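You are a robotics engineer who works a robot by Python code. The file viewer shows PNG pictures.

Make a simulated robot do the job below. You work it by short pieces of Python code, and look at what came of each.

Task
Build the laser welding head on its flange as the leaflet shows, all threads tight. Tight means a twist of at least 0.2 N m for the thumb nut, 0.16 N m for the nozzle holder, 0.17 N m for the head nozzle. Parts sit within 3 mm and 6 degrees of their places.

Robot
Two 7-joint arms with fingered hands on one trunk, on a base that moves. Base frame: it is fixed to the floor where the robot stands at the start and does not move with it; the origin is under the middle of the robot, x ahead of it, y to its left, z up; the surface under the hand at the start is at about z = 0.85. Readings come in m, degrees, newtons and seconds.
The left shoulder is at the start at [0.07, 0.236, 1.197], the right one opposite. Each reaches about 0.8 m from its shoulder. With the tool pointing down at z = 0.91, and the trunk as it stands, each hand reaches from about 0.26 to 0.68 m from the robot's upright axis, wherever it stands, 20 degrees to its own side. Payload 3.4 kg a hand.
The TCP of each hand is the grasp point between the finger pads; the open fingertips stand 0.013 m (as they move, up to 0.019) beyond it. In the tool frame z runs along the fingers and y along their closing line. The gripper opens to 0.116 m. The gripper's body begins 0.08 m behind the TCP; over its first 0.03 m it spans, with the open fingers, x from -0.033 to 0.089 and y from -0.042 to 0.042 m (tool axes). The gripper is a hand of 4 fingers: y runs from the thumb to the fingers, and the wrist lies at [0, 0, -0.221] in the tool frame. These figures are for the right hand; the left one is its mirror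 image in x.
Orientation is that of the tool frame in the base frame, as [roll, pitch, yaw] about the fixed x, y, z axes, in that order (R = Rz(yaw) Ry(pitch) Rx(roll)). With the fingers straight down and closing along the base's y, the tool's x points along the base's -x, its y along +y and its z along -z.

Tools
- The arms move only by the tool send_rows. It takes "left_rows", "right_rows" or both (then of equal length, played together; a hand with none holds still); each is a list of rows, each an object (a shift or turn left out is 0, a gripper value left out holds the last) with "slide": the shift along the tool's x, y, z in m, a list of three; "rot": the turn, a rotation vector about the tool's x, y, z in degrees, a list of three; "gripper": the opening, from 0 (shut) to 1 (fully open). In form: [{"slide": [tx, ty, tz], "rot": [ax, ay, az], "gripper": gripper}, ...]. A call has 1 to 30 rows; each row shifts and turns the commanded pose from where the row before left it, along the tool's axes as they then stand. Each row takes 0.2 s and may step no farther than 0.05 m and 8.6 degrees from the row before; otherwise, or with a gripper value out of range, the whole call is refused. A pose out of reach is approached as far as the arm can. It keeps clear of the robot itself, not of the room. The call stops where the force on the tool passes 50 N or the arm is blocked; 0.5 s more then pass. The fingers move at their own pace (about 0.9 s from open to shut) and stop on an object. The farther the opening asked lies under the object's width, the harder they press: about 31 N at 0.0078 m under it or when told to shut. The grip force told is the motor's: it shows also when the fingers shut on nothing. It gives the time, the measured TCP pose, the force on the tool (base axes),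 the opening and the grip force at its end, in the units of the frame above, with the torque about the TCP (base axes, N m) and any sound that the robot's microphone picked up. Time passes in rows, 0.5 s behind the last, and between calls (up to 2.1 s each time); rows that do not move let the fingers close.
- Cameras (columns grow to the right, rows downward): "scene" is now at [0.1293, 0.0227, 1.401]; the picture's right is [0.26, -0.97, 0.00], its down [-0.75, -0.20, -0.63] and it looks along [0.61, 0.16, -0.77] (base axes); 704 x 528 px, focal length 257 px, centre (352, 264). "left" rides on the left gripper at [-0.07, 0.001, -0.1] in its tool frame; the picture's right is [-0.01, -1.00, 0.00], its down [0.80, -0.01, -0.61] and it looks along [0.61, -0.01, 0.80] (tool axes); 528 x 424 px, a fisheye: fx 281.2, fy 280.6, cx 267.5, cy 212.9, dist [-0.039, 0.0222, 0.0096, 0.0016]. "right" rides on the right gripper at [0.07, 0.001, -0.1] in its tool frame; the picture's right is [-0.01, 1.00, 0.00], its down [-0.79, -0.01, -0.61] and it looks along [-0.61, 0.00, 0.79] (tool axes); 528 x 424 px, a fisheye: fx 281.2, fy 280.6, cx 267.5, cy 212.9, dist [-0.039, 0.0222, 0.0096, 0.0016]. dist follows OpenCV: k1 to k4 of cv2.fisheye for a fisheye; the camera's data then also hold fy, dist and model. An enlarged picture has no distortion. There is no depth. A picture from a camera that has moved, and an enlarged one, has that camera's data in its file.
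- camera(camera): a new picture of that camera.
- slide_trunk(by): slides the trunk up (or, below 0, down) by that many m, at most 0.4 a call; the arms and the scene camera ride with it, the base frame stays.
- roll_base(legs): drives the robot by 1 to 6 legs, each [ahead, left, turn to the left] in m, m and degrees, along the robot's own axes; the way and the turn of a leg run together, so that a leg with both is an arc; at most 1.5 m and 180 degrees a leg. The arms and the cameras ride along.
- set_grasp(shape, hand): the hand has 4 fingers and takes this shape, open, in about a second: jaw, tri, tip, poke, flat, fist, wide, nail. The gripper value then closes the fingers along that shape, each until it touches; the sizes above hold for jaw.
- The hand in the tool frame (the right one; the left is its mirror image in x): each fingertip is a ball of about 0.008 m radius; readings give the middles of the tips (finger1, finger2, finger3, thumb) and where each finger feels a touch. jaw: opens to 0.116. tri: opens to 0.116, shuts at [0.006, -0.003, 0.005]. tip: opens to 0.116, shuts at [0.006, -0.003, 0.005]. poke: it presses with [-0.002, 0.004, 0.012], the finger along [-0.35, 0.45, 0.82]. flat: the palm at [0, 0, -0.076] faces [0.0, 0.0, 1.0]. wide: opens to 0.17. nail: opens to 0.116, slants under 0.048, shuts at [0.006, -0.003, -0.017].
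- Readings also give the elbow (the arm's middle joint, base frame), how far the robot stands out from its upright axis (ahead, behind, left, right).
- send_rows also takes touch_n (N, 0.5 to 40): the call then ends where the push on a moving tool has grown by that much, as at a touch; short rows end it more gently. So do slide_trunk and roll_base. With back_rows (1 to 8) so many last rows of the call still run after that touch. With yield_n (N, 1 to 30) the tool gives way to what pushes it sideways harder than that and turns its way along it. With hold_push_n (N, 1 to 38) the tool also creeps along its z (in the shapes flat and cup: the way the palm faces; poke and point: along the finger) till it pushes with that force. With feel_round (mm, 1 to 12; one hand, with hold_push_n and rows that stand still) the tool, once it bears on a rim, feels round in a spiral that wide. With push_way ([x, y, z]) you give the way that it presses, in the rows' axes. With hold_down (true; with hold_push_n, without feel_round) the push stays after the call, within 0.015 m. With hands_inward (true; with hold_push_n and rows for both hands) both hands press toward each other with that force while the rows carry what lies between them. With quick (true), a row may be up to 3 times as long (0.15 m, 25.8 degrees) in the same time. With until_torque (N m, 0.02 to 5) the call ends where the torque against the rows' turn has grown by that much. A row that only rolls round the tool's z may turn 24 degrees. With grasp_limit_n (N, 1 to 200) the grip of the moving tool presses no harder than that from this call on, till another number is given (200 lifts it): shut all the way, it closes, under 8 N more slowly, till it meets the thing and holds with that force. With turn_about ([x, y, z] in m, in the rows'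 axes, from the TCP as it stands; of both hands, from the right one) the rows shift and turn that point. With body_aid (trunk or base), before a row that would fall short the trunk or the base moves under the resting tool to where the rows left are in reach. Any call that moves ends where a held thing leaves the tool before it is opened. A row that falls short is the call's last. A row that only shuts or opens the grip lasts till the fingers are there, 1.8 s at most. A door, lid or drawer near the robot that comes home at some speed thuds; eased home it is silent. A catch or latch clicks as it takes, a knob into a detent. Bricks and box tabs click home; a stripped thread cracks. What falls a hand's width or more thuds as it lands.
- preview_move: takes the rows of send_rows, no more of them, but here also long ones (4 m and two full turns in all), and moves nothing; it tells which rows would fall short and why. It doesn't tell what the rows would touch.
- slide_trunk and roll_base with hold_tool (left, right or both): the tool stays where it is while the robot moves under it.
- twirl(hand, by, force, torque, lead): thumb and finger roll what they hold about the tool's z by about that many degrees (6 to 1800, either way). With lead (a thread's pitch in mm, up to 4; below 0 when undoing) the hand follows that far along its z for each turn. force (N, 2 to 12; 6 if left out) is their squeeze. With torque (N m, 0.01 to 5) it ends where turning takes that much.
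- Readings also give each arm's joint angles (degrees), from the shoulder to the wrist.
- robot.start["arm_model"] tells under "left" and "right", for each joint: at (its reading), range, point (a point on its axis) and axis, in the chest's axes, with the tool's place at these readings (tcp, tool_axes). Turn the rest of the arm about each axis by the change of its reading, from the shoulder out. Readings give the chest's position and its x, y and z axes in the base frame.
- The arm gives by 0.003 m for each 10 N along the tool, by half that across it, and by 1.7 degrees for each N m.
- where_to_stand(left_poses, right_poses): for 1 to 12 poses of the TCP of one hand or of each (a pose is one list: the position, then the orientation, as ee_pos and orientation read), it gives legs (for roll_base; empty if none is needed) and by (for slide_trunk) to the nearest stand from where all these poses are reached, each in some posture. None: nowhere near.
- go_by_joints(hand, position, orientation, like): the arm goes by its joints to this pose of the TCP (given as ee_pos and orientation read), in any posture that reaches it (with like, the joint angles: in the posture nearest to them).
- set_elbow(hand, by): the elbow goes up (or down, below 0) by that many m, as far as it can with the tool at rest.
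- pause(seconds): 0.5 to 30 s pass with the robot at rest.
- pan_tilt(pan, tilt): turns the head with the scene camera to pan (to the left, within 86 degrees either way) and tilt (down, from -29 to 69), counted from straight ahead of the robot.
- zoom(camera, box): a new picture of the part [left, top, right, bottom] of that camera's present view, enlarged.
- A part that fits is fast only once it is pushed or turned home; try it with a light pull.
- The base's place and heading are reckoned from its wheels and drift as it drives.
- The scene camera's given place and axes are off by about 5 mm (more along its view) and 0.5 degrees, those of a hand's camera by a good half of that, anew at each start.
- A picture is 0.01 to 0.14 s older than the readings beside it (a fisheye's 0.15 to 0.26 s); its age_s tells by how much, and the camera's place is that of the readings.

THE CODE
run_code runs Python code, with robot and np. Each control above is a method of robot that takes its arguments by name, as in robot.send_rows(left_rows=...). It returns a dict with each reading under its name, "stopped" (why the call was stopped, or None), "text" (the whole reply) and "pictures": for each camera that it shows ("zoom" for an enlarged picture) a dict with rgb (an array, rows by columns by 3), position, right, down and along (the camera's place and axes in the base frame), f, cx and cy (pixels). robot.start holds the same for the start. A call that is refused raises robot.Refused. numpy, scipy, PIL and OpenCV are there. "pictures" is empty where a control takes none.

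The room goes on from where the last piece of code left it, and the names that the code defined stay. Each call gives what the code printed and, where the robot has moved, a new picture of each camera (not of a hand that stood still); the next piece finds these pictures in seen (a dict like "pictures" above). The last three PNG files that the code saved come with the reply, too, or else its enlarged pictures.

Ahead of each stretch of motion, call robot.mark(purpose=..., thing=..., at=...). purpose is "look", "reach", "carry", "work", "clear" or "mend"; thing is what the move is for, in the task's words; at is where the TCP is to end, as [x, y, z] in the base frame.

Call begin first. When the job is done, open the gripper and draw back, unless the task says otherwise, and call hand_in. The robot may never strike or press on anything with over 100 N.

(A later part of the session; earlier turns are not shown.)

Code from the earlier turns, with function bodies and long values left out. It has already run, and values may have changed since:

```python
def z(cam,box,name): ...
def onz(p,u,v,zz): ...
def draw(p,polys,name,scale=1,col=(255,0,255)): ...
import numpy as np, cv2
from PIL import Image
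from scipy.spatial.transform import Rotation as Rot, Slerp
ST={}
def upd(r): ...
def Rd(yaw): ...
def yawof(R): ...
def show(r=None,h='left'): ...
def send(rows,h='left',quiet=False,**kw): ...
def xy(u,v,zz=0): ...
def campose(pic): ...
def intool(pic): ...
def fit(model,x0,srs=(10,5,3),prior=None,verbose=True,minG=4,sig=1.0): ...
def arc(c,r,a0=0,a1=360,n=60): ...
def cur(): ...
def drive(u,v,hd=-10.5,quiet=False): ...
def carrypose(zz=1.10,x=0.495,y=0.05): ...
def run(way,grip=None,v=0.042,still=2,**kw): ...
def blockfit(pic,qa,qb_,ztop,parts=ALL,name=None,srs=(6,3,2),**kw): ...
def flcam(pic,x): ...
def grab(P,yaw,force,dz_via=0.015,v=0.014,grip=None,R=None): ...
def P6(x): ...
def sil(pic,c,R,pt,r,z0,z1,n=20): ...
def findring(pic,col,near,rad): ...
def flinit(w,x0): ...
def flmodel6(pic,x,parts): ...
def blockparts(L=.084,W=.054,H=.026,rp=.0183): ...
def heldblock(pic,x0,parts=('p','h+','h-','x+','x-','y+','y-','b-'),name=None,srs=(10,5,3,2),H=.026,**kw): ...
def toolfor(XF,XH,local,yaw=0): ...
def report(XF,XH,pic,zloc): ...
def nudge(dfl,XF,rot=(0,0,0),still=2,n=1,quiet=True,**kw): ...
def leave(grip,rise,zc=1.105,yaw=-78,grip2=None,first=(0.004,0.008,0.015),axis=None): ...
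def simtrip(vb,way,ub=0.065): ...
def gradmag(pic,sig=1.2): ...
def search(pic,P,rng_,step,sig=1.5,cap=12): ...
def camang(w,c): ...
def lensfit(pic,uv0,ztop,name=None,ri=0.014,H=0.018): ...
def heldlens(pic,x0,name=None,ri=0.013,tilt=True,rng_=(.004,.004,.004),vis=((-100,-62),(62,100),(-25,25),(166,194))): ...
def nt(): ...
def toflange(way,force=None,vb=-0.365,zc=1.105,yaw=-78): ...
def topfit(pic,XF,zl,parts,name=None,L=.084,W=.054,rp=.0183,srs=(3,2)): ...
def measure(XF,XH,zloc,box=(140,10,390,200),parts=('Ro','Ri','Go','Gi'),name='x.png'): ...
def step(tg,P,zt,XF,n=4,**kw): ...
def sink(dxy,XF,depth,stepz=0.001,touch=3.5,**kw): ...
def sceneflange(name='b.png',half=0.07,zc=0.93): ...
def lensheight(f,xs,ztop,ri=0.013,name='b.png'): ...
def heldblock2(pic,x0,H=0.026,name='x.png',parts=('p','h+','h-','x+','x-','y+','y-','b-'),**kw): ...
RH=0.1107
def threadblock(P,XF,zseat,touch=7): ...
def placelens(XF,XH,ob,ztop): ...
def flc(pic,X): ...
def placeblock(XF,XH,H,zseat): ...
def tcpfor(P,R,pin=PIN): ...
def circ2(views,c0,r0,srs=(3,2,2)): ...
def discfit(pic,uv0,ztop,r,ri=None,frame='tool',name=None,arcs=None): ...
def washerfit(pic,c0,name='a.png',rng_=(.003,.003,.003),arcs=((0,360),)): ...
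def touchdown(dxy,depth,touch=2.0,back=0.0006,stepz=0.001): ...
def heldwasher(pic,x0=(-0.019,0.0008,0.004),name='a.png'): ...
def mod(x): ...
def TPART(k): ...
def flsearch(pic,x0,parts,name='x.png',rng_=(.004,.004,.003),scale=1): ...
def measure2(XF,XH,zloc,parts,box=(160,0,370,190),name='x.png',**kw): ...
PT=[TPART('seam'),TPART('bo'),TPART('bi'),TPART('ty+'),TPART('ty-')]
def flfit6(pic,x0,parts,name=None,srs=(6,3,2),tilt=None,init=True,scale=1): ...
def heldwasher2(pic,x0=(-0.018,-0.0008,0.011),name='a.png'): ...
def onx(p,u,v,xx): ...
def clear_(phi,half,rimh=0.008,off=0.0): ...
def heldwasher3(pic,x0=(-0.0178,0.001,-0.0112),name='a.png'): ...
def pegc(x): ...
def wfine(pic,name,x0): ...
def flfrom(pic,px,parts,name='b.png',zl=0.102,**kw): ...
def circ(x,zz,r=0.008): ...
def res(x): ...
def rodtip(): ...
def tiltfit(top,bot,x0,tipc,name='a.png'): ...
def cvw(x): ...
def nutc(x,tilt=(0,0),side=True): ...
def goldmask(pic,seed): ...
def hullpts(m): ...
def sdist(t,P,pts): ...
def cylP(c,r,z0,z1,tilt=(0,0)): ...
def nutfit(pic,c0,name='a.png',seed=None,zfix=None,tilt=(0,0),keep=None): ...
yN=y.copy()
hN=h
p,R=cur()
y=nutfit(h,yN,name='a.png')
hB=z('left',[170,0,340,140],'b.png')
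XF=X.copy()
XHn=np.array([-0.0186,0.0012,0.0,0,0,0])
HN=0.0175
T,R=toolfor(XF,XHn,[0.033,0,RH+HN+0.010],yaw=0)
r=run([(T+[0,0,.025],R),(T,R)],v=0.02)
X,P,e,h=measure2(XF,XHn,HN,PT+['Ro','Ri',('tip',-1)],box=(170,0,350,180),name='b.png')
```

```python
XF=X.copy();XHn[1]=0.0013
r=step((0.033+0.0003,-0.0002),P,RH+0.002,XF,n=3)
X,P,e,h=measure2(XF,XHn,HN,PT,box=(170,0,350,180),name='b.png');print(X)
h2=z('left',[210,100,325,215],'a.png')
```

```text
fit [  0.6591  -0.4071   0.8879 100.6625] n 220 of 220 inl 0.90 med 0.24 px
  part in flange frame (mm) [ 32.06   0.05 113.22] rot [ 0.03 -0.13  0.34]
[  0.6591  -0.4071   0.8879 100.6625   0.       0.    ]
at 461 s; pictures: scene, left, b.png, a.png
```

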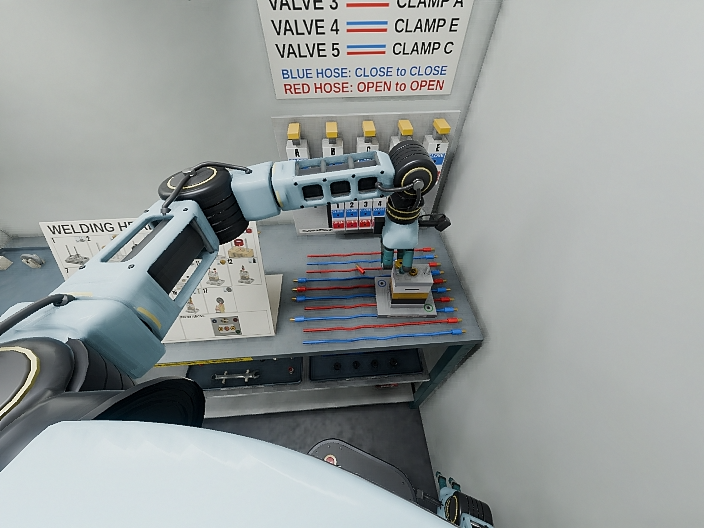

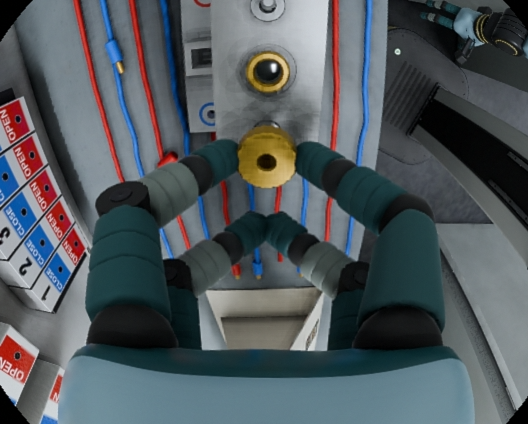

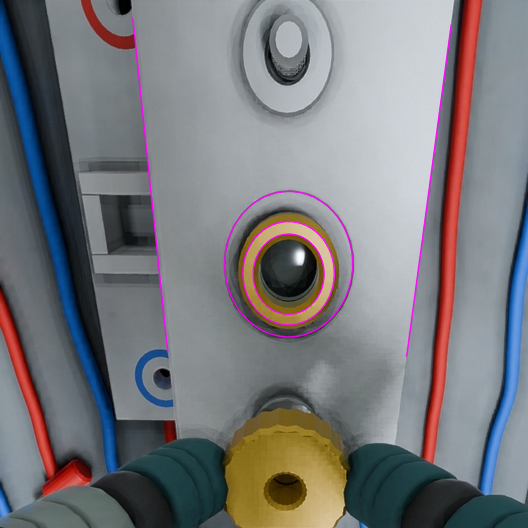

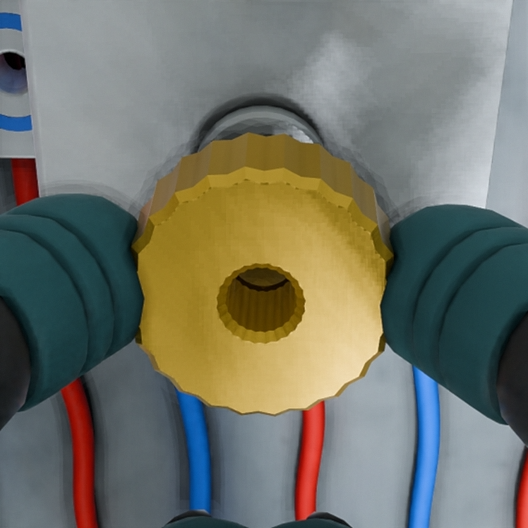

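```python
XF=X.copy();XHn[1]=0.0009
robot.mark(purpose='carry',thing='first thumb nut',at=toolfor(XF,XHn,[0.033,0,0.10+HN],yaw=0)[0].tolist())
r=sink((0.0007,-0.0003),XF,0.018,stepz=0.0012,touch=3.0);print(r['left_fingertips'],r.get('left_touch'))
X,P,e,h=measure2(XF,XHn,HN,PT,box=(170,0,350,180),name='b.png');print(X)
h2=z('left',[210,100,325,215],'a.png')
h3=z('scene',[380,245,440,290],'c.png')
```

```text
t 462.5 stop stopped in row 6 (left hand): the force on the tool changed by as much as was asked; the commanded pose now lies on the row's line, as far along as the tool got | p [ 0.6498 -0.3568  1.0159] yaw -79.10 z [-0.0024  0.0031 -1.    ] F [0.7, 0.5, 0.3] T [-0.03, -0.03, 0.0] gap 0.0161 gf 12.0
   q [82.9, 26.3, -82.5, 88.9, -96.5, 94.3, -96.5] elb [0.5285, -0.0736, 1.2196] base [0.148, -0.3432, -10.7] chest z 1.2483
   > left_touch: [[-0.0192, 0.0132, 0.0051], -, -, [-0.0176, -0.0131, 0.0041]]
   > left joints allow a turn about the tool's z of: [70.0, -270.0]
   > stopped in row 6 (left hand): the force on the tool changed by as much as was asked; the commanded pose now lies on the row's line, as far along as the tool got
[[-0.0187, 0.018, 0.0041], [0.0195, 0.0048, 0.0026], [0.0192, -0.0052, 0.0029], [-0.0178, -0.0174, 0.004]] [[-0.0192, 0.0132, 0.0051], None, None, [-0.0176, -0.0131, 0.0041]]
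fit [  0.6602  -0.4057   0.8905 100.4792] n 220 of 220 inl 0.88 med 0.22 px
  part in flange frame (mm) [ 31.83   1.28 109.59] rot [ 0.06 -0.07  0.41]
[  0.6602  -0.4057   0.8905 100.4792   0.       0.    ]
at 462 s; pictures: scene, left, b.png, a.png, c.png
```

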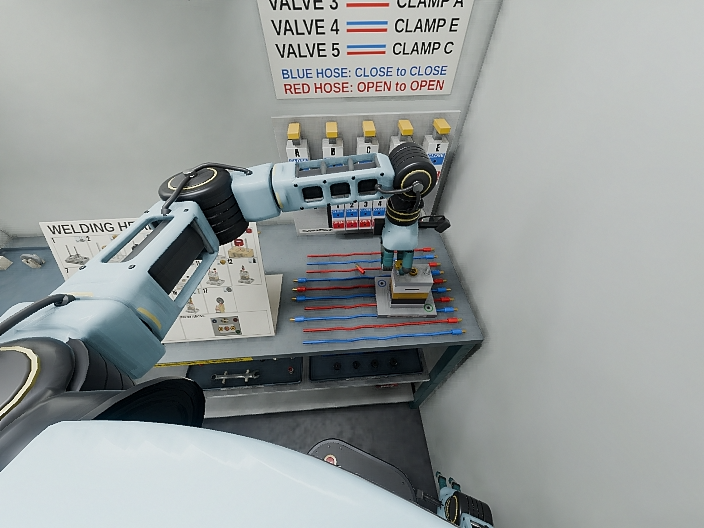

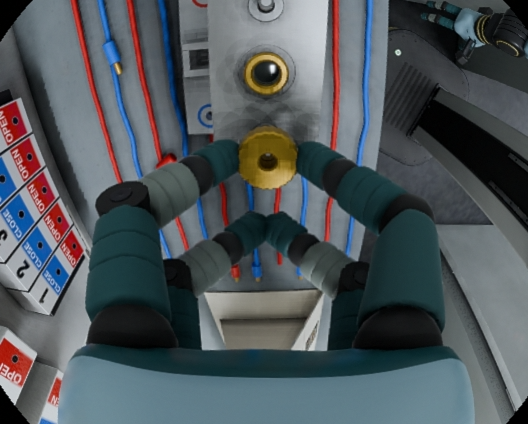

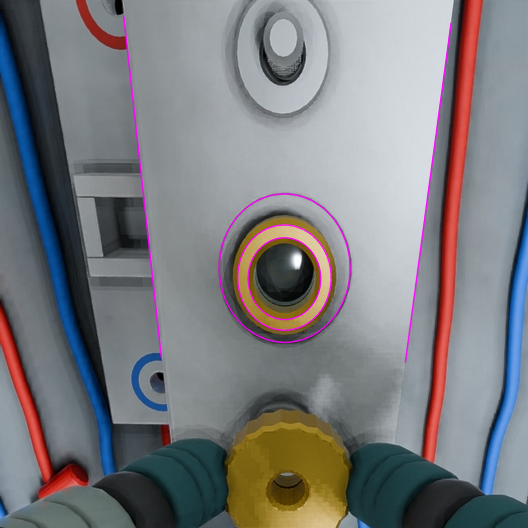

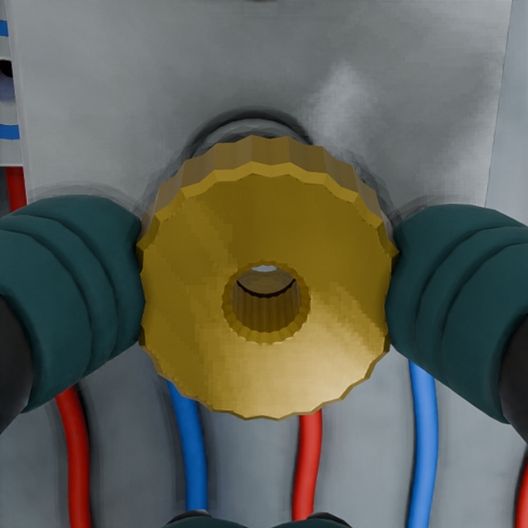

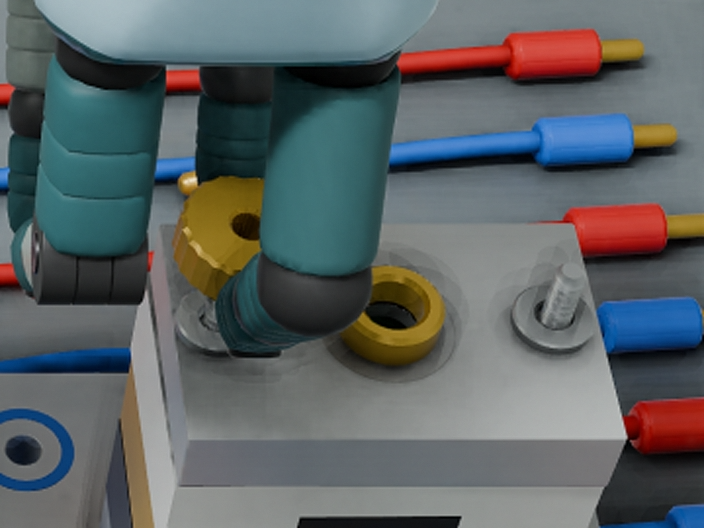

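```python
def nutpose(pic,x0,name='a.png',srs=(6,4,3)):
    t=intool(pic)
    def cv_(x):
        Rw=Rot.from_rotvec([x[3],x[4],0]).as_matrix()
        L=[arc([0,0,0],0.0041,n=50),arc([0,0,0.0091],0.0128,125,235,50),arc([0,0,0.0007],0.0128,125,235,50),arc([0,0,0.0007],0.0128,-55,55,50),arc([0,0,0.0098],0.0033,-45,45,20)]
        return [P@Rw.T+x[:3] for P in L]
    x=fit(lambda x:[(t,P) for P in cv_(x)],x0,srs=srs,minG=0.7,prior=[1,1,.0005,.2,.2]);draw(t,cv_(x),name,1)
    Rw=Rot.from_rotvec([x[3],x[4],0]).as_matrix();print('tilt deg',np.degrees(x[3:5]),'bottom',x[:3]+Rw@[0,0,HN]);return x
x1=nutpose(hN,[-0.0185,0.0005,0,0,0],'c.png')
x2=nutpose(h2,[-0.0187,0.0004,0,0,0.08],'a.png')
pc,Rc=campose(h);c,R=P6(X);print('rod tip',Rc.T@(c+R@[0.033,0,RH]-pc))
X2=flsearch(h,[*X[:2],0.8895,X[3]],PT+[('tip',-1)],'b.png',rng_=(.002,.002,0));c,R=P6(X2);print('rod tip',Rc.T@(c+R@[0.033,0,RH]-pc))
```

```text
fit [-0.0185  0.0005 -0.0001  0.001   0.0067] n 225 of 220 inl 0.57 med 0.81 px
tilt deg [0.0556 0.3829] bottom [-0.0184  0.0005  0.0174]
fit [-0.0189  0.0004 -0.0001 -0.0133  0.0627] n 225 of 220 inl 0.59 med 0.74 px
tilt deg [-0.7644  3.5947] bottom [-0.0178  0.0007  0.0174]
rod tip [-0.0174  0.0022  0.0164]
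fit [  0.6602  -0.4058   0.8908 100.4983] n 244 of 244 inl 0.88 med 0.31 px
rod tip [-0.0175  0.0022  0.0161]
at 462 s; pictures: c.png, a.png, b.png
```

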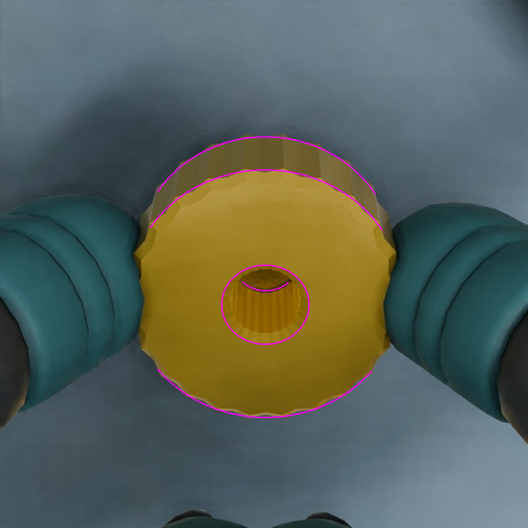

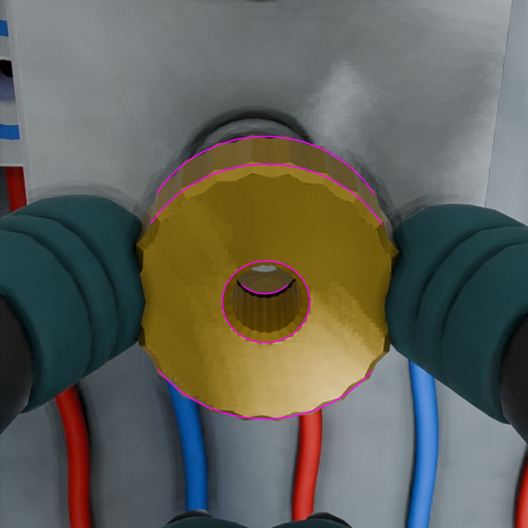

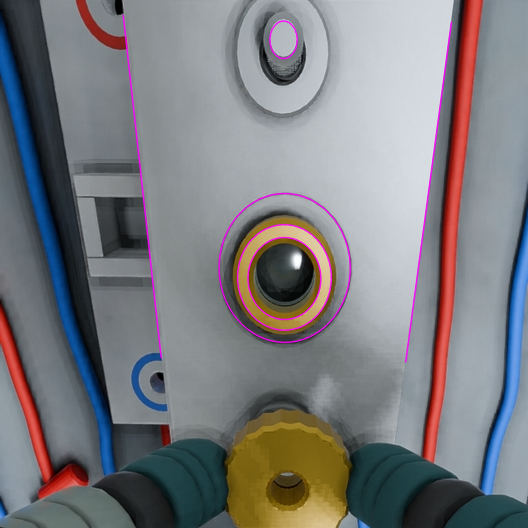

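```python
r=send([{'slide':[0.0011,0.0014,0]},{}]+[{'slide':[0,0,0.0012]}]*14+[{},{}],touch_n=3.0);print(r['left_fingertips'],r.get('left_touch'))
X,P,e,h=measure2(XF,XHn,HN,PT+[('tip',-1)],box=(170,0,350,180),name='b.png');print(X)
h2=z('left',[210,100,325,215],'a.png');x2=nutpose(h2,x2,'a.png')
pc,Rc=campose(h);c,R=P6(X);print('rod tip',Rc.T@(c+R@[0.033,0,RH]-pc))
h3=z('scene',[380,245,440,290],'c.png')
```

```text
t 465.5 stop stopped in row 13 (left hand): the force on the tool changed by as much as was asked; the commanded pose now lies on the row's line, as far along as the tool got | p [ 0.6503 -0.356   1.008 ] yaw -79.10 z [-0.0024  0.0031 -1.    ] F [0.3, 0.7, 0.6] T [-0.01, -0.02, 0.0] gap 0.0157 gf 12.2
   q [82.1, 26.5, -83.0, 88.7, -97.2, 93.3, -96.9] elb [0.5286, -0.0764, 1.2146] base [0.148, -0.3432, -10.7] chest z 1.2483
   > left_touch: [[-0.0182, 0.0131, 0.0045], -, -, [-0.0177, -0.0129, 0.0034]]
   > left joints allow a turn about the tool's z of: [70.0, -270.0]
   > stopped in row 13 (left hand): the force on the tool changed by as much as was asked; the commanded pose now lies on the row's line, as far along as the tool got
[[-0.0192, 0.0177, 0.0053], [0.0195, 0.0048, 0.0026], [0.0192, -0.0052, 0.0029], [-0.0178, -0.0174, 0.004]] [[-0.0182, 0.0131, 0.0045], None, None, [-0.0177, -0.0129, 0.0034]]
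fit [  0.6597  -0.4069   0.891  100.4841] n 239 of 244 inl 0.87 med 0.27 px
  part in flange frame (mm) [ 32.95  -0.03 100.01] rot [ 0.1  -0.06  0.41]
[  0.6597  -0.4069   0.891  100.4841   0.       0.    ]
fit [-0.0185  0.0006  0.     -0.0131 -0.0094] n 225 of 220 inl 0.56 med 0.84 px
tilt deg [-0.7487 -0.5402] bottom [-0.0186  0.0008  0.0175]
rod tip [-0.0185  0.0008  0.0068]
at 466 s; pictures: scene, left, b.png, a.png, c.png
```

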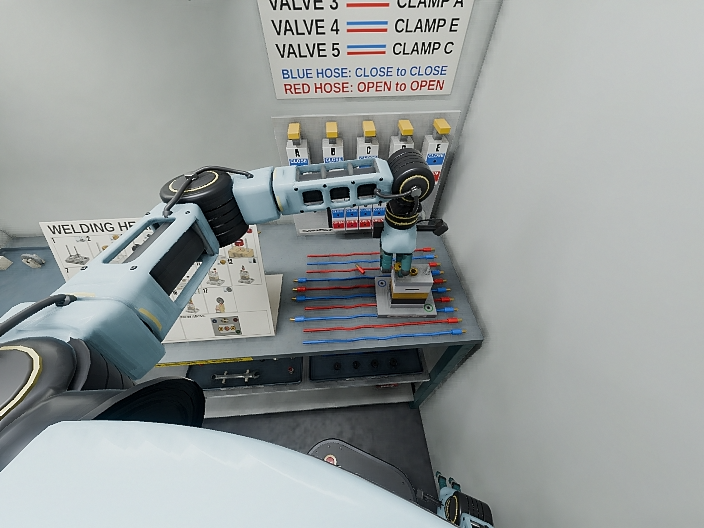

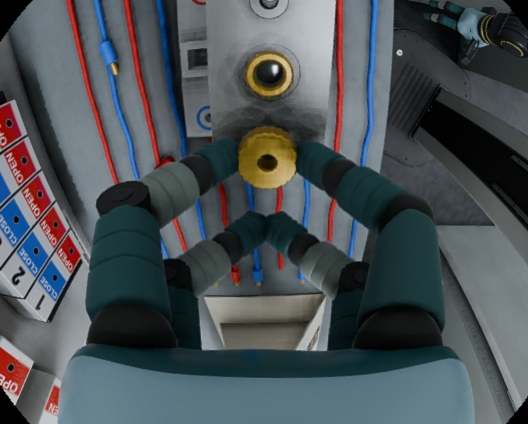

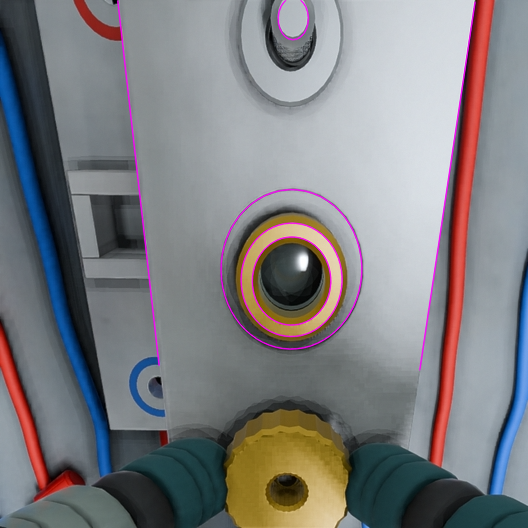

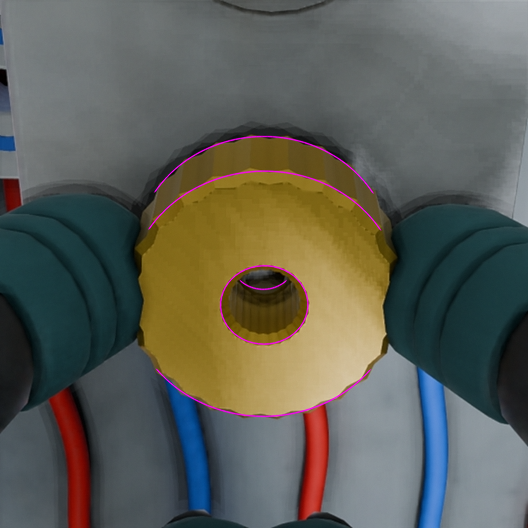

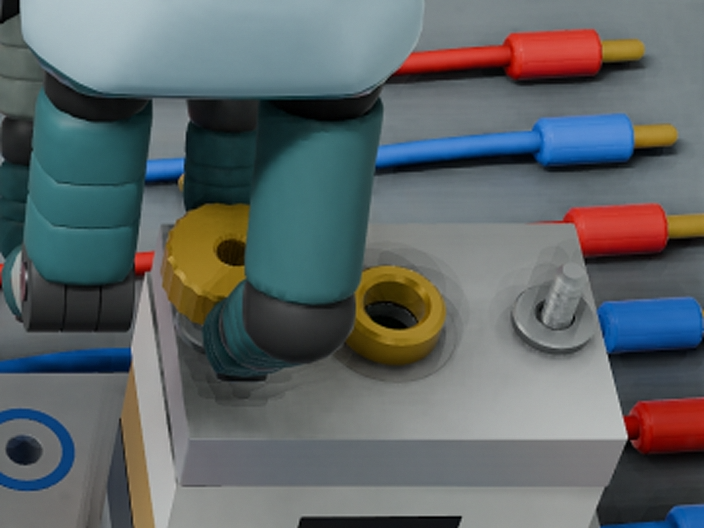

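```python
robot.mark(purpose='work',thing='first thumb nut',at=(np.array(ST['left_ee_pos'])-[0,0,0.005]).tolist())
hA=h2
r=upd(robot.twirl(hand='left',by=24,force=8,torque=0.1,lead=1.5));print(r['text'])
h2=z('left',[210,100,325,215],'a.png')
```

```text
time: 480.1
left_ee_pos: [0.6558, -0.3582, 1.0084]
left_orientation: [179.7, -0.2, 64.5]
left_force: [4.5, -3.0, 0.4]
left_mean force: [2.38, -0.83, 0.3]
left_wrist_torque: [-0.04, -0.01, 0.11]
left_finger_gap: 0.0251
left_gripper_force: 0.0
left_shape: tip
left_fingertips: [[-0.0188, 0.0241, 0.0069], [0.0179, 0.02, 0.0034], [0.0188, -0.0206, 0.0045], [-0.0193, -0.0199, 0.0047]]
left_touch: [[-0.0179, 0.0183, 0.0053], -, -, -]
left_joint angles: [83.1, 26.4, -84.1, 88.2, -96.8, 92.4, -133.5]
left_elbow: [0.5319, -0.0768, 1.221]
right_ee_pos: [0.2648, -0.591, 0.4828]
right_orientation: [179.8, -0.2, 79.5]
right_force: [-0.7, 0.2, 0.4]
right_mean force: [-0.04, 0.03, 0.0]
right_wrist_torque: [-0.01, 0.0, -0.01]
right_finger_gap: 0.1158
right_gripper_force: 0.1
right_shape: jaw
right_fingertips: [[0.0192, 0.0667, 0.0042], [-0.0187, 0.0666, 0.0044], [-0.0187, -0.0661, 0.0051], [0.0182, -0.0659, 0.0052]]
right_joint angles: [-16.3, -1.5, -0.1, 48.7, -2.4, -32.1, 1.5]
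right_elbow: [0.1258, -0.5721, 0.9808]
trunk travel left (down, up): [-0.755, 0.185]
robot x, y, heading: [0.1481, -0.3432, -10.7]
stands out: [0.565, 0.263, 0.397, 0.291]
chest position: [0.1507, -0.3433, 1.2491]
chest axes: [[0.9828, -0.1848, -0.003], [0.1848, 0.9828, 0.0004], [0.0028, -0.001, 1.0]]
head pan, tilt: [22.1, 50.0]
fingers rolled: 12.0
strokes: 2
stopped: the twist at the wrist rose to the torque asked for
at 480 s; pictures: scene, left, a.png
```

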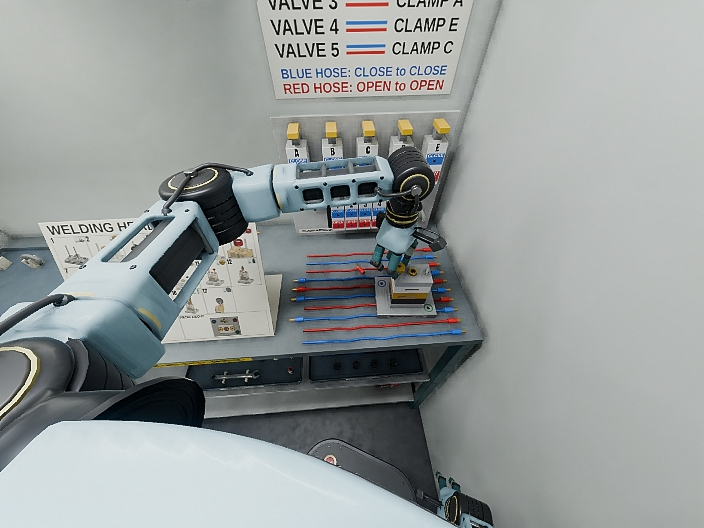

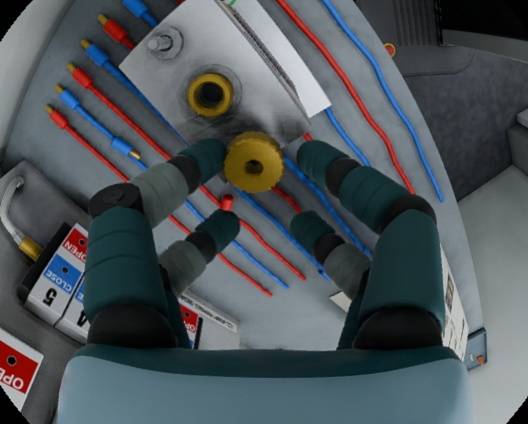

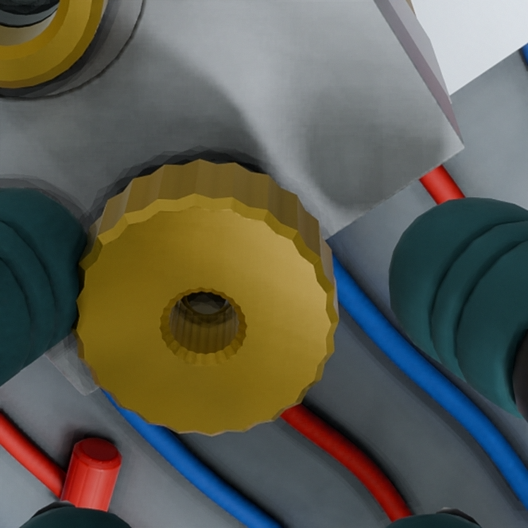

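```python
t=intool(h2);c0=onz(t,204,326,0.0005);print(c0)
x=nutpose(h2,[*c0,0,0],'a.png');pc,Rc=campose(h2);A=pc+Rc@x[:3];print('nut top',A,'flange frame',P6(XF)[1].T@(A-P6(X)[0]))
hh=z('left',[120,0,340,200],'b.png');X_=flsearch(hh,X,PT+[('tip',-1)],'b.png');print(X_)
c,R=P6(X_);print('nut top in flange frame',R.T@(A-c)*1000)
```

```text
[-0.016   0.0063  0.0005]
fit [-0.0158  0.0064  0.0007  0.006  -0.0043] n 225 of 220 inl 0.55 med 0.87 px
tilt deg [ 0.3435 -0.2466] bottom [-0.0159  0.0063  0.0182]
nut top [ 0.6544 -0.3745  1.0075] flange frame [ 0.0328 -0.0007  0.1164]
fit [  0.6605  -0.4069   0.8904 100.5559] n 243 of 244 inl 0.84 med 0.27 px
[  0.6605  -0.4069   0.8904 100.5559   0.       0.    ]
nut top in flange frame [ 32.9758   0.1177 117.0359]
at 480 s; pictures: a.png, b.png
```

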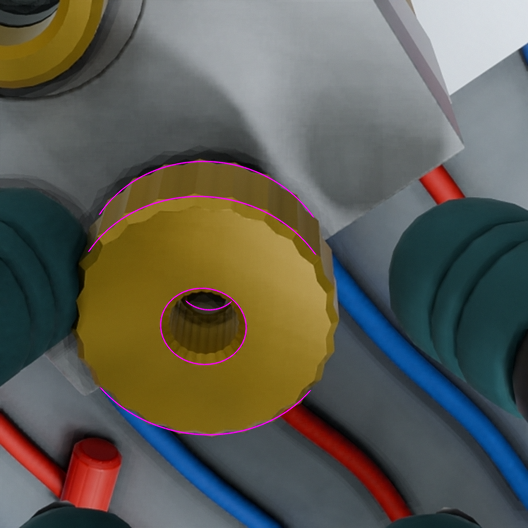

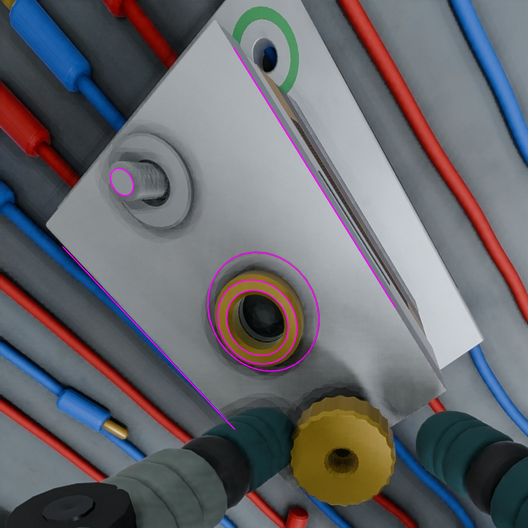

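```python
PV=[-0.0187,0.0,0.0];PC=np.array([-0.0187,0.0008])
def swing(ang,first=None,last=None,per=15.0,dz=0.0,tail=2,**kw):
    n=int(np.ceil(abs(ang)/per));wts=np.ones(n);wts[0]=wts[-1]=0.65;wts*=ang/wts.sum()
    rows=([first] if isinstance(first,dict) else list(first or []))+[{'rot':[0,0,float(a)]} for a in wts]
    if dz:
        for row in rows[-n:]: row['slide']=[0,0,dz/n]
    rows+=list(last or [])+[{} for _ in range(tail)]
    return send(rows,turn_about=PV,**kw)
def nutnow(name='a.png',z0=0.0005):
    h2=z('left',[205,100,330,215],name);t=intool(h2)
    c0=np.array([PC[0],PC[1],z0])
    c0[:2]+=search(t,np.concatenate([arc(c0,0.0041),arc(c0+[0,0,.0007],0.0128,-55,55,30),arc(c0+[0,0,.0091],0.0128,125,235,30)]),(.005,.005,0),(.0002,.0002,1))[:2]
    return nutpose(h2,[*c0,0,0],name),h2
try:
    r=swing(-88,first={'slide':[0.0025,0.005,0],'gripper':0.30},per=15)
except robot.Refused as e: print('refused',e)
x,h2=nutnow()
```

```text
refused row 2 steps farther than a row can; nothing moved
fit [-0.0158  0.0064  0.0006  0.0129 -0.0122] n 225 of 220 inl 0.61 med 0.75 px
tilt deg [ 0.7391 -0.6973] bottom [-0.016   0.0062  0.0181]
at 480 s; pictures: scene, a.png
```

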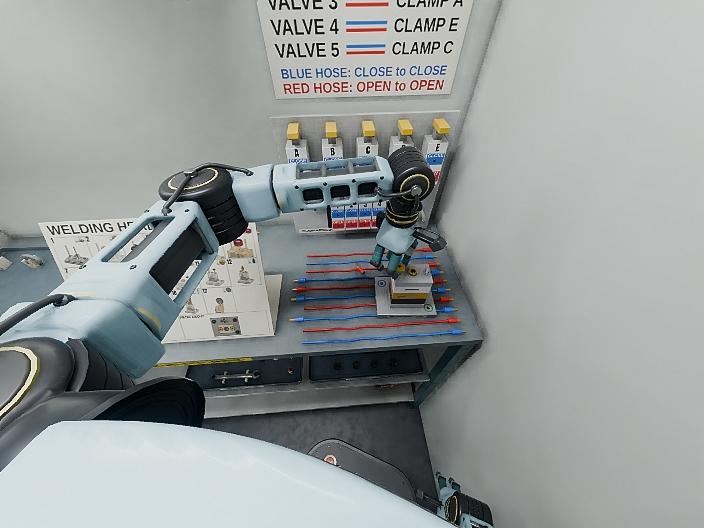

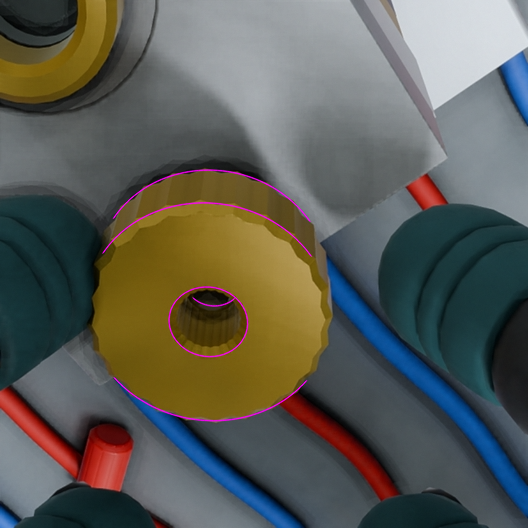

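```python
r=swing(-88,first={'slide':[0.0025,0.005,0],'gripper':0.30},per=15,quick=True)
x,h2=nutnow();print(r.get('left_touch'))
```

```text
t 482.3 stop None | p [ 0.6343 -0.3642  1.0072] yaw -27.60 z [ 0.0095  0.0069 -0.9999] F [0.1, 0.5, -0.2] T [0.01, 0.0, 0.02] gap 0.0353 gf 0.0
   q [80.5, 25.9, -81.5, 92.0, -99.2, 94.8, -41.8] elb [0.53, -0.0802, 1.2086] base [0.148, -0.3432, -10.7] chest z 1.2495
   > left_mean force: [-0.31, 0.26, 0.07]
   > right_mean force: [0.01, -0.07, -0.01]
   > left joints allow a turn about the tool's z of: [130.0, -220.0]
fit [-0.0216  0.0015 -0.0004  0.0157  0.0145] n 225 of 220 inl 0.58 med 0.82 px
tilt deg [0.8966 0.8286] bottom [-0.0213  0.0012  0.0171]
None
at 482 s; pictures: scene, left, a.png
```

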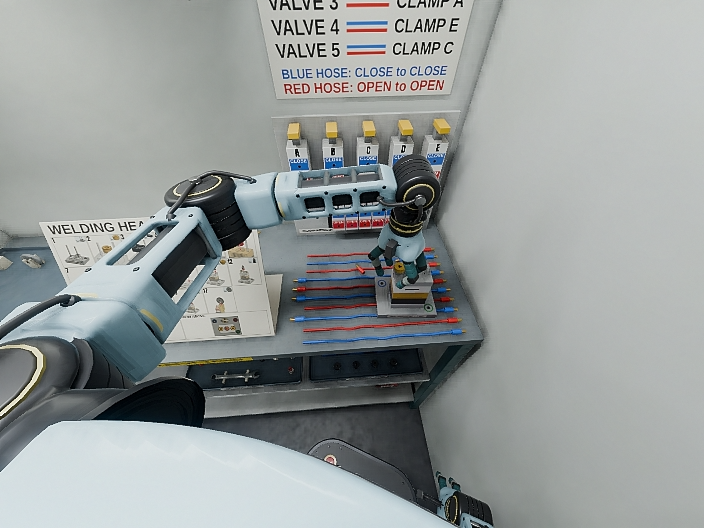

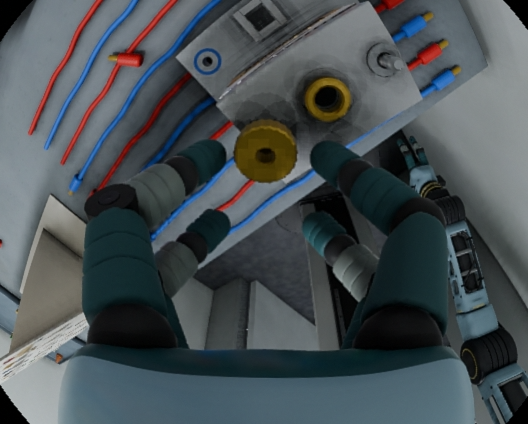

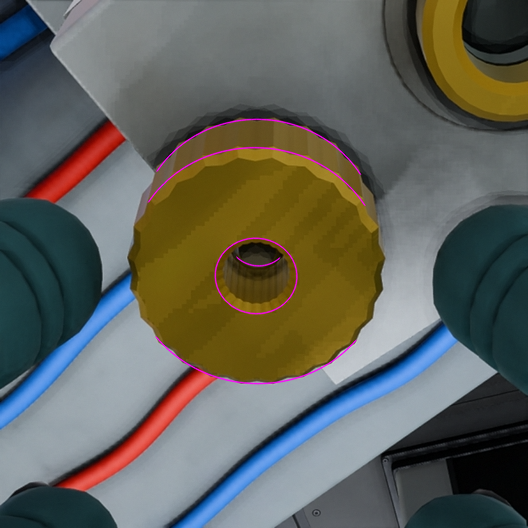

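```python
def axtorque(r):
    F=np.array(r.get('left_mean force') or r['left_force']);Tq=np.array(r['left_wrist_torque']);R=Rot.from_euler('xyz',r['left_orientation'],degrees=True).as_matrix()
    d=-R@np.array(PV);return Tq[2]+np.cross(d,np.array(r['left_force']))[2],Tq[2]+np.cross(d,F)[2]
def levelrot():
    R=Rot.from_euler('xyz',ST['left_orientation'],degrees=True).as_matrix();zz=R.T@np.array([0,0,-1.]);return np.degrees(np.cross([0,0,1.],zz))
lv=levelrot();print(lv)
d=(x[:2]-PC)*0.8
r=send([{'slide':[d[0],d[1],-0.0003],'rot':(lv*0.7).tolist()},{'gripper':0.0},{}],turn_about=PV,grasp_limit_n=12,quiet=True);print(r['left_fingertips'],r.get('left_touch'),r['left_force'])
r=swing(104,per=7.8,dz=0.0005,until_torque=0.22);print(axtorque(r),r['left_fingertips'])
x,h2=nutnow()
```

```text
[ 0.6  0.3 -0. ]
[[-0.0179, 0.0197, 0.0045], [0.0192, 0.0096, 0.0055], [0.0196, -0.0107, 0.0048], [-0.019, -0.0207, 0.0042]] [None, None, None, [-0.0179, -0.0133, 0.0056]] [0.2, 0.1, 0.8]
t 487.2 stop None | p [ 0.666  -0.3587  1.007 ] yaw -131.40 z [ 0.0002 -0.0025 -1.    ] F [1.2, -0.8, -0.1] T [-0.01, -0.05, 0.01] gap 0.0156 gf 12.1
   q [83.5, 24.9, -84.4, 84.1, -96.2, 92.0, -151.9] elb [0.527, -0.084, 1.2211] base [0.1481, -0.3432, -10.7] chest z 1.2483
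   > left_mean force: [1.32, -0.34, -0.14]
   > left_touch: [[-0.0181, 0.0127, 0.0038], -, -, [-0.0185, -0.0128, 0.004]]
   > right_mean force: [0.29, -0.06, -0.2]
   > left joints allow a turn about the tool's z of: [20.0, -330.0]
(np.float64(-0.01672567720216353), np.float64(-0.012720327877403856)) [[-0.0197, 0.0184, 0.0033], [0.0195, 0.0049, 0.0041], [0.0192, -0.0056, 0.0041], [-0.0189, -0.0179, 0.0038]]
fit [-0.0194  0.0008  0.0002 -0.0013 -0.0008] n 225 of 220 inl 0.59 med 0.82 px
tilt deg [-0.0764 -0.0468] bottom [-0.0194  0.0008  0.0177]
at 487 s; pictures: scene, left, a.png
```

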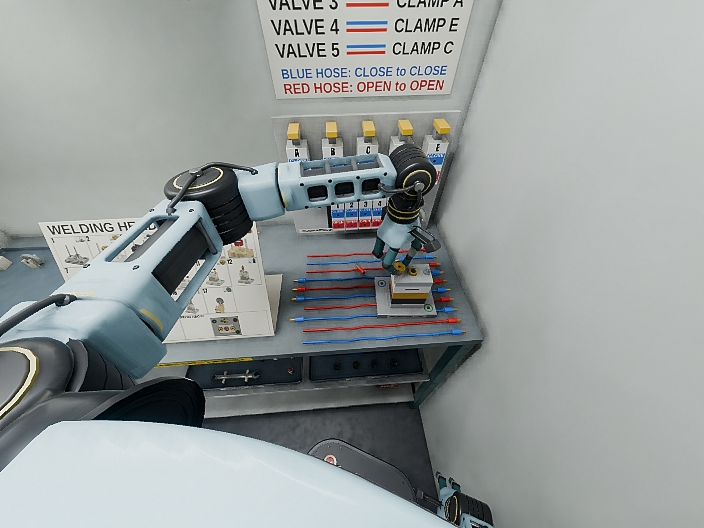

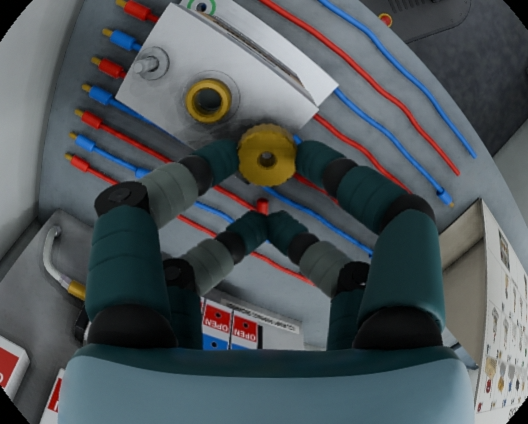

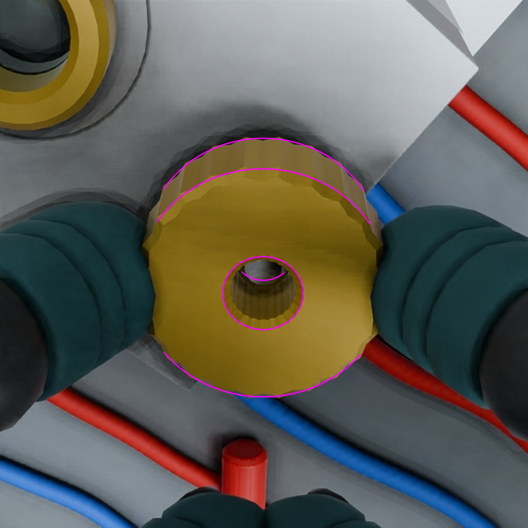

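```python
def nutheight(x,h2,parts=None,box=(120,0,340,200)):
    hh=z('left',list(box),'b.png');X_=flsearch(hh,XF,parts or PT+[('tip',-1)],'b.png',rng_=(.003,.003,.002));c,R=P6(X_);pc,Rc=campose(hh)
    return R.T@(pc+Rc@x[:3]-c)*1000
import io,contextlib
def quiet(f,*a,**k):
    with contextlib.redirect_stdout(io.StringIO()): return f(*a,**k)
def cycle(ang=104,force=12,ut=0.2,zt=0.0004,dz=0.0005,back=None,op=0.30,now=None):
    now=now or nutnow
    r=swing(-(back or ang),first=[{'gripper':op}],per=16,quick=True,quiet=True)
    if r['stopped']: print('back stopped',r['stopped']);return r
    x,h2=quiet(now);d=(x[:2]-PC)*0.75;dd=np.clip((x[2]-zt)*0.6,-0.001,0.001)
    print(' open: nut',np.round(x[:3]*1000,1),'tcp z %.4f'%r['left_ee_pos'][2],end=' | ')
    r=swing(ang,first=[{'slide':[d[0],d[1],dd]},{'gripper':0.0},{}],per=7.8,dz=dz,until_torque=ut,grasp_limit_n=force,quiet=True)
    x,h2=quiet(now)
    print('t %.1f yaw %.1f z %.4f'%(r['time'],r['left_orientation'][2]-180,r['left_ee_pos'][2]),'nut',np.round(x[:3]*1000,1),'F',r.get('left_mean force'),r['left_force'],'Tq',r['left_wrist_torque'],'axis %.3f %.3f'%axtorque(r),r['stopped'],[l for l in r['text'].split('\n') if 'heard' in l])
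    r['x']=x;r['h2']=h2;return r
XF=X_.copy();print(quiet(nutheight,x,h2));H0=h2
for k in range(2):
    r=cycle()
    print(quiet(nutheight,r['x'],r['h2']))
    if r['stopped']: break
Image.fromarray(np.concatenate([H0['rgb'][220:360,190:340],r['h2']['rgb'][220:360,190:340]],1)).resize((1200,560),Image.BICUBIC).save('c.png')
```

```text
[ 32.9247   0.1963 117.0714]
 open: nut [-18.6   0.5   0.2] tcp z 1.0063 | t 494.6 yaw -131.8 z 1.0084 nut [-19.8   0.7   0.6] F [2.7, 0.74, 0.08] [2.6, 0.8, 0.3] Tq [0.05, -0.02, 0.08] axis 0.054 0.052 None []
[ 32.9551   0.2493 116.7257]
 open: nut [-18.6   1.6   2. ] tcp z 1.0099 | t 502.0 yaw -131.6 z 1.0076 nut [-19.3   1.7   0.6] F [-1.73, 1.02, -0.64] [-1.8, 0.5, 0.5] Tq [0.04, -0.02, -0.04] axis -0.009 -0.003 None []
[ 32.9684   0.2561 116.4403]
at 502 s; pictures: scene, a.png, b.png, c.png
```

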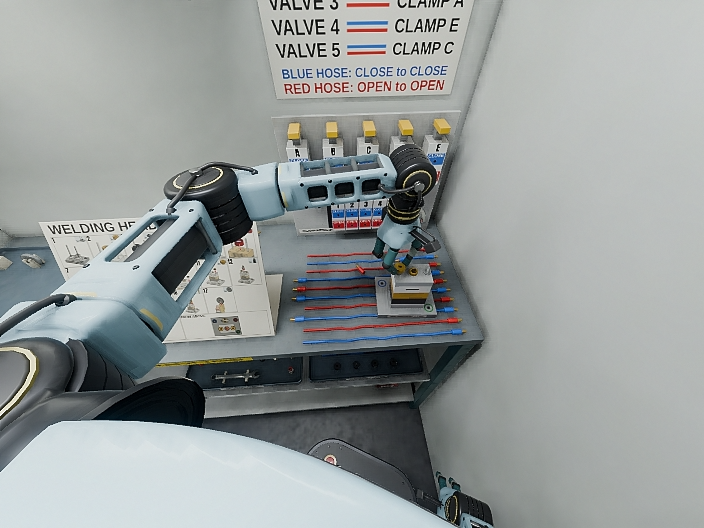

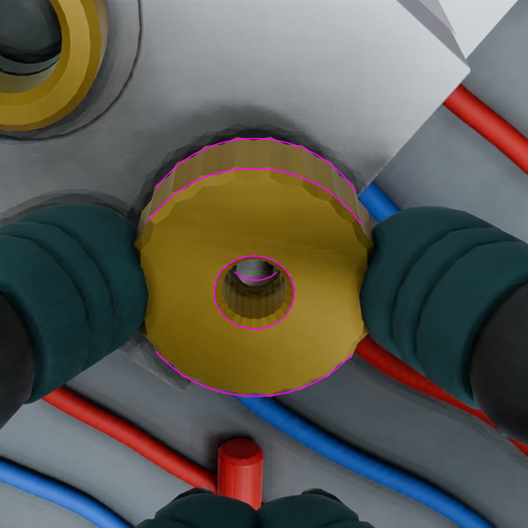

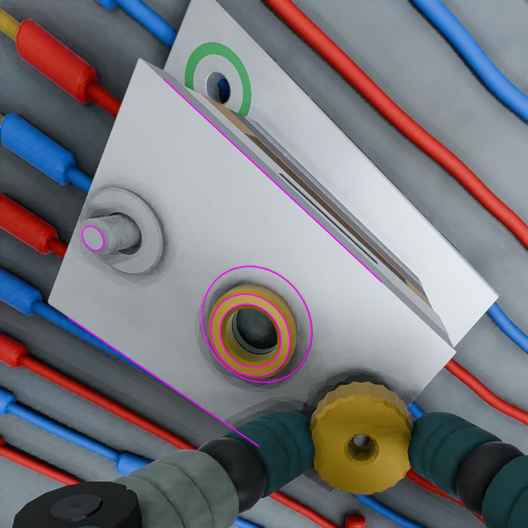

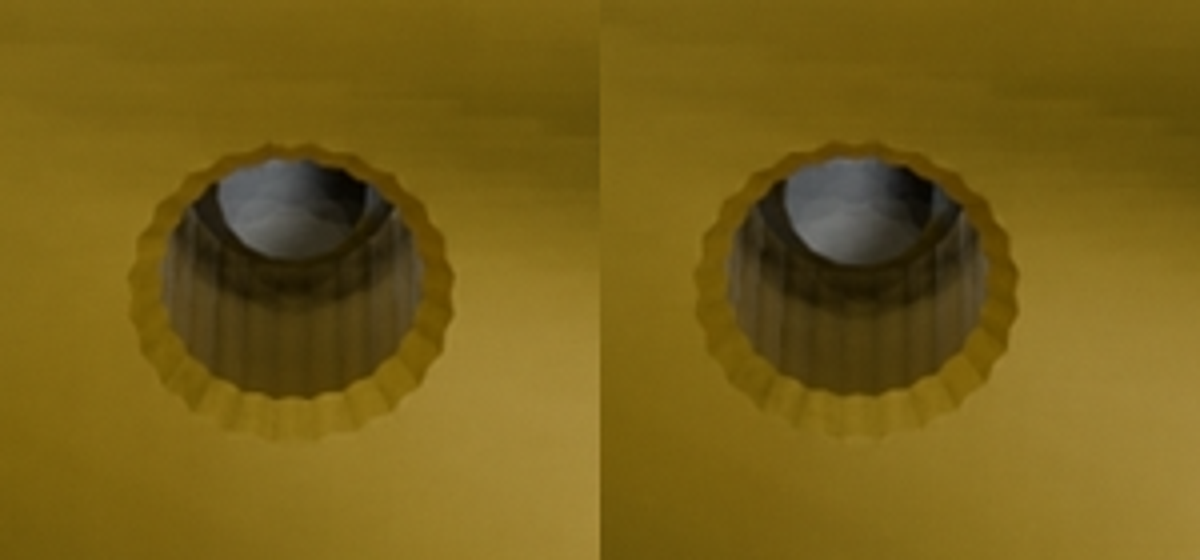

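```python
for k in range(6):
    r=cycle(dz=0.0003)
    hgt=quiet(nutheight,r['x'],r['h2']) if 'x' in r else None;print('    ',hgt)
    if r['stopped'] or axtorque(r)[0]>0.1: break
```

```text
open: nut [-19.4  -0.5   0.9] tcp z 1.0086 | t 509.6 yaw -131.4 z 1.0069 nut [-18.7   0.8  -0. ] F [-0.73, 1.48, 0.8] [-1.0, 1.8, 0.1] Tq [0.0, 0.03, -0.01] axis 0.026 0.019 None []
     [ 32.922    0.1563 116.2864]
 open: nut [-20.1   1.3   0.6] tcp z 1.0076 | t 516.8 yaw -131.5 z 1.0068 nut [-19.1   0.3   0.2] F [-1.44, -0.17, 0.09] [-1.1, -0.7, 0.1] Tq [-0.02, -0.02, 0.04] axis 0.047 0.058 None []
     [ 32.9477   0.1303 115.9674]
 open: nut [-17.1   0.4   0.8] tcp z 1.0088 | t 524.0 yaw -131.6 z 1.0077 nut [-17.1   0.5   1. ] F [-2.74, -2.4, 0.2] [-2.2, -1.8, -0.4] Tq [-0.01, 0.04, 0.02] axis 0.028 0.029 None []
     [ 33.0163   0.075  115.4749]
 open: nut [-20.1   1.6   0.6] tcp z 1.0075 | t 531.6 yaw -131.9 z 1.0071 nut [-17.4   0.5   0.6] F [-5.06, -0.27, -0.14] [-4.1, -0.7, -0.1] Tq [0.01, 0.03, -0.06] axis -0.012 0.007 None []
     [ 33.0278   0.0482 115.1836]
 open: nut [-18.2   1.    0.4] tcp z 1.0062 | t 539.9 yaw -131.4 z 1.0064 nut [-19.5   0.6   0.7] F [-1.51, -0.92, 0.47] [-1.7, -1.4, 0.4] Tq [0.03, -0.03, 0.07] axis 0.077 0.080 None []
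     [ 32.9521   0.2184 115.4052]
 open: nut [-17.4   0.4   0.8] tcp z 1.0079 | t 547.1 yaw -131.3 z 1.0082 nut [-19.1   0.9   2. ] F [0.93, 0.02, 0.18] [1.6, 1.1, -0.6] Tq [0.03, -0.03, 0.03] axis 0.021 0.017 None []
     [ 33.0353   0.139  114.9468]
at 547 s; pictures: scene, a.png, b.png
```

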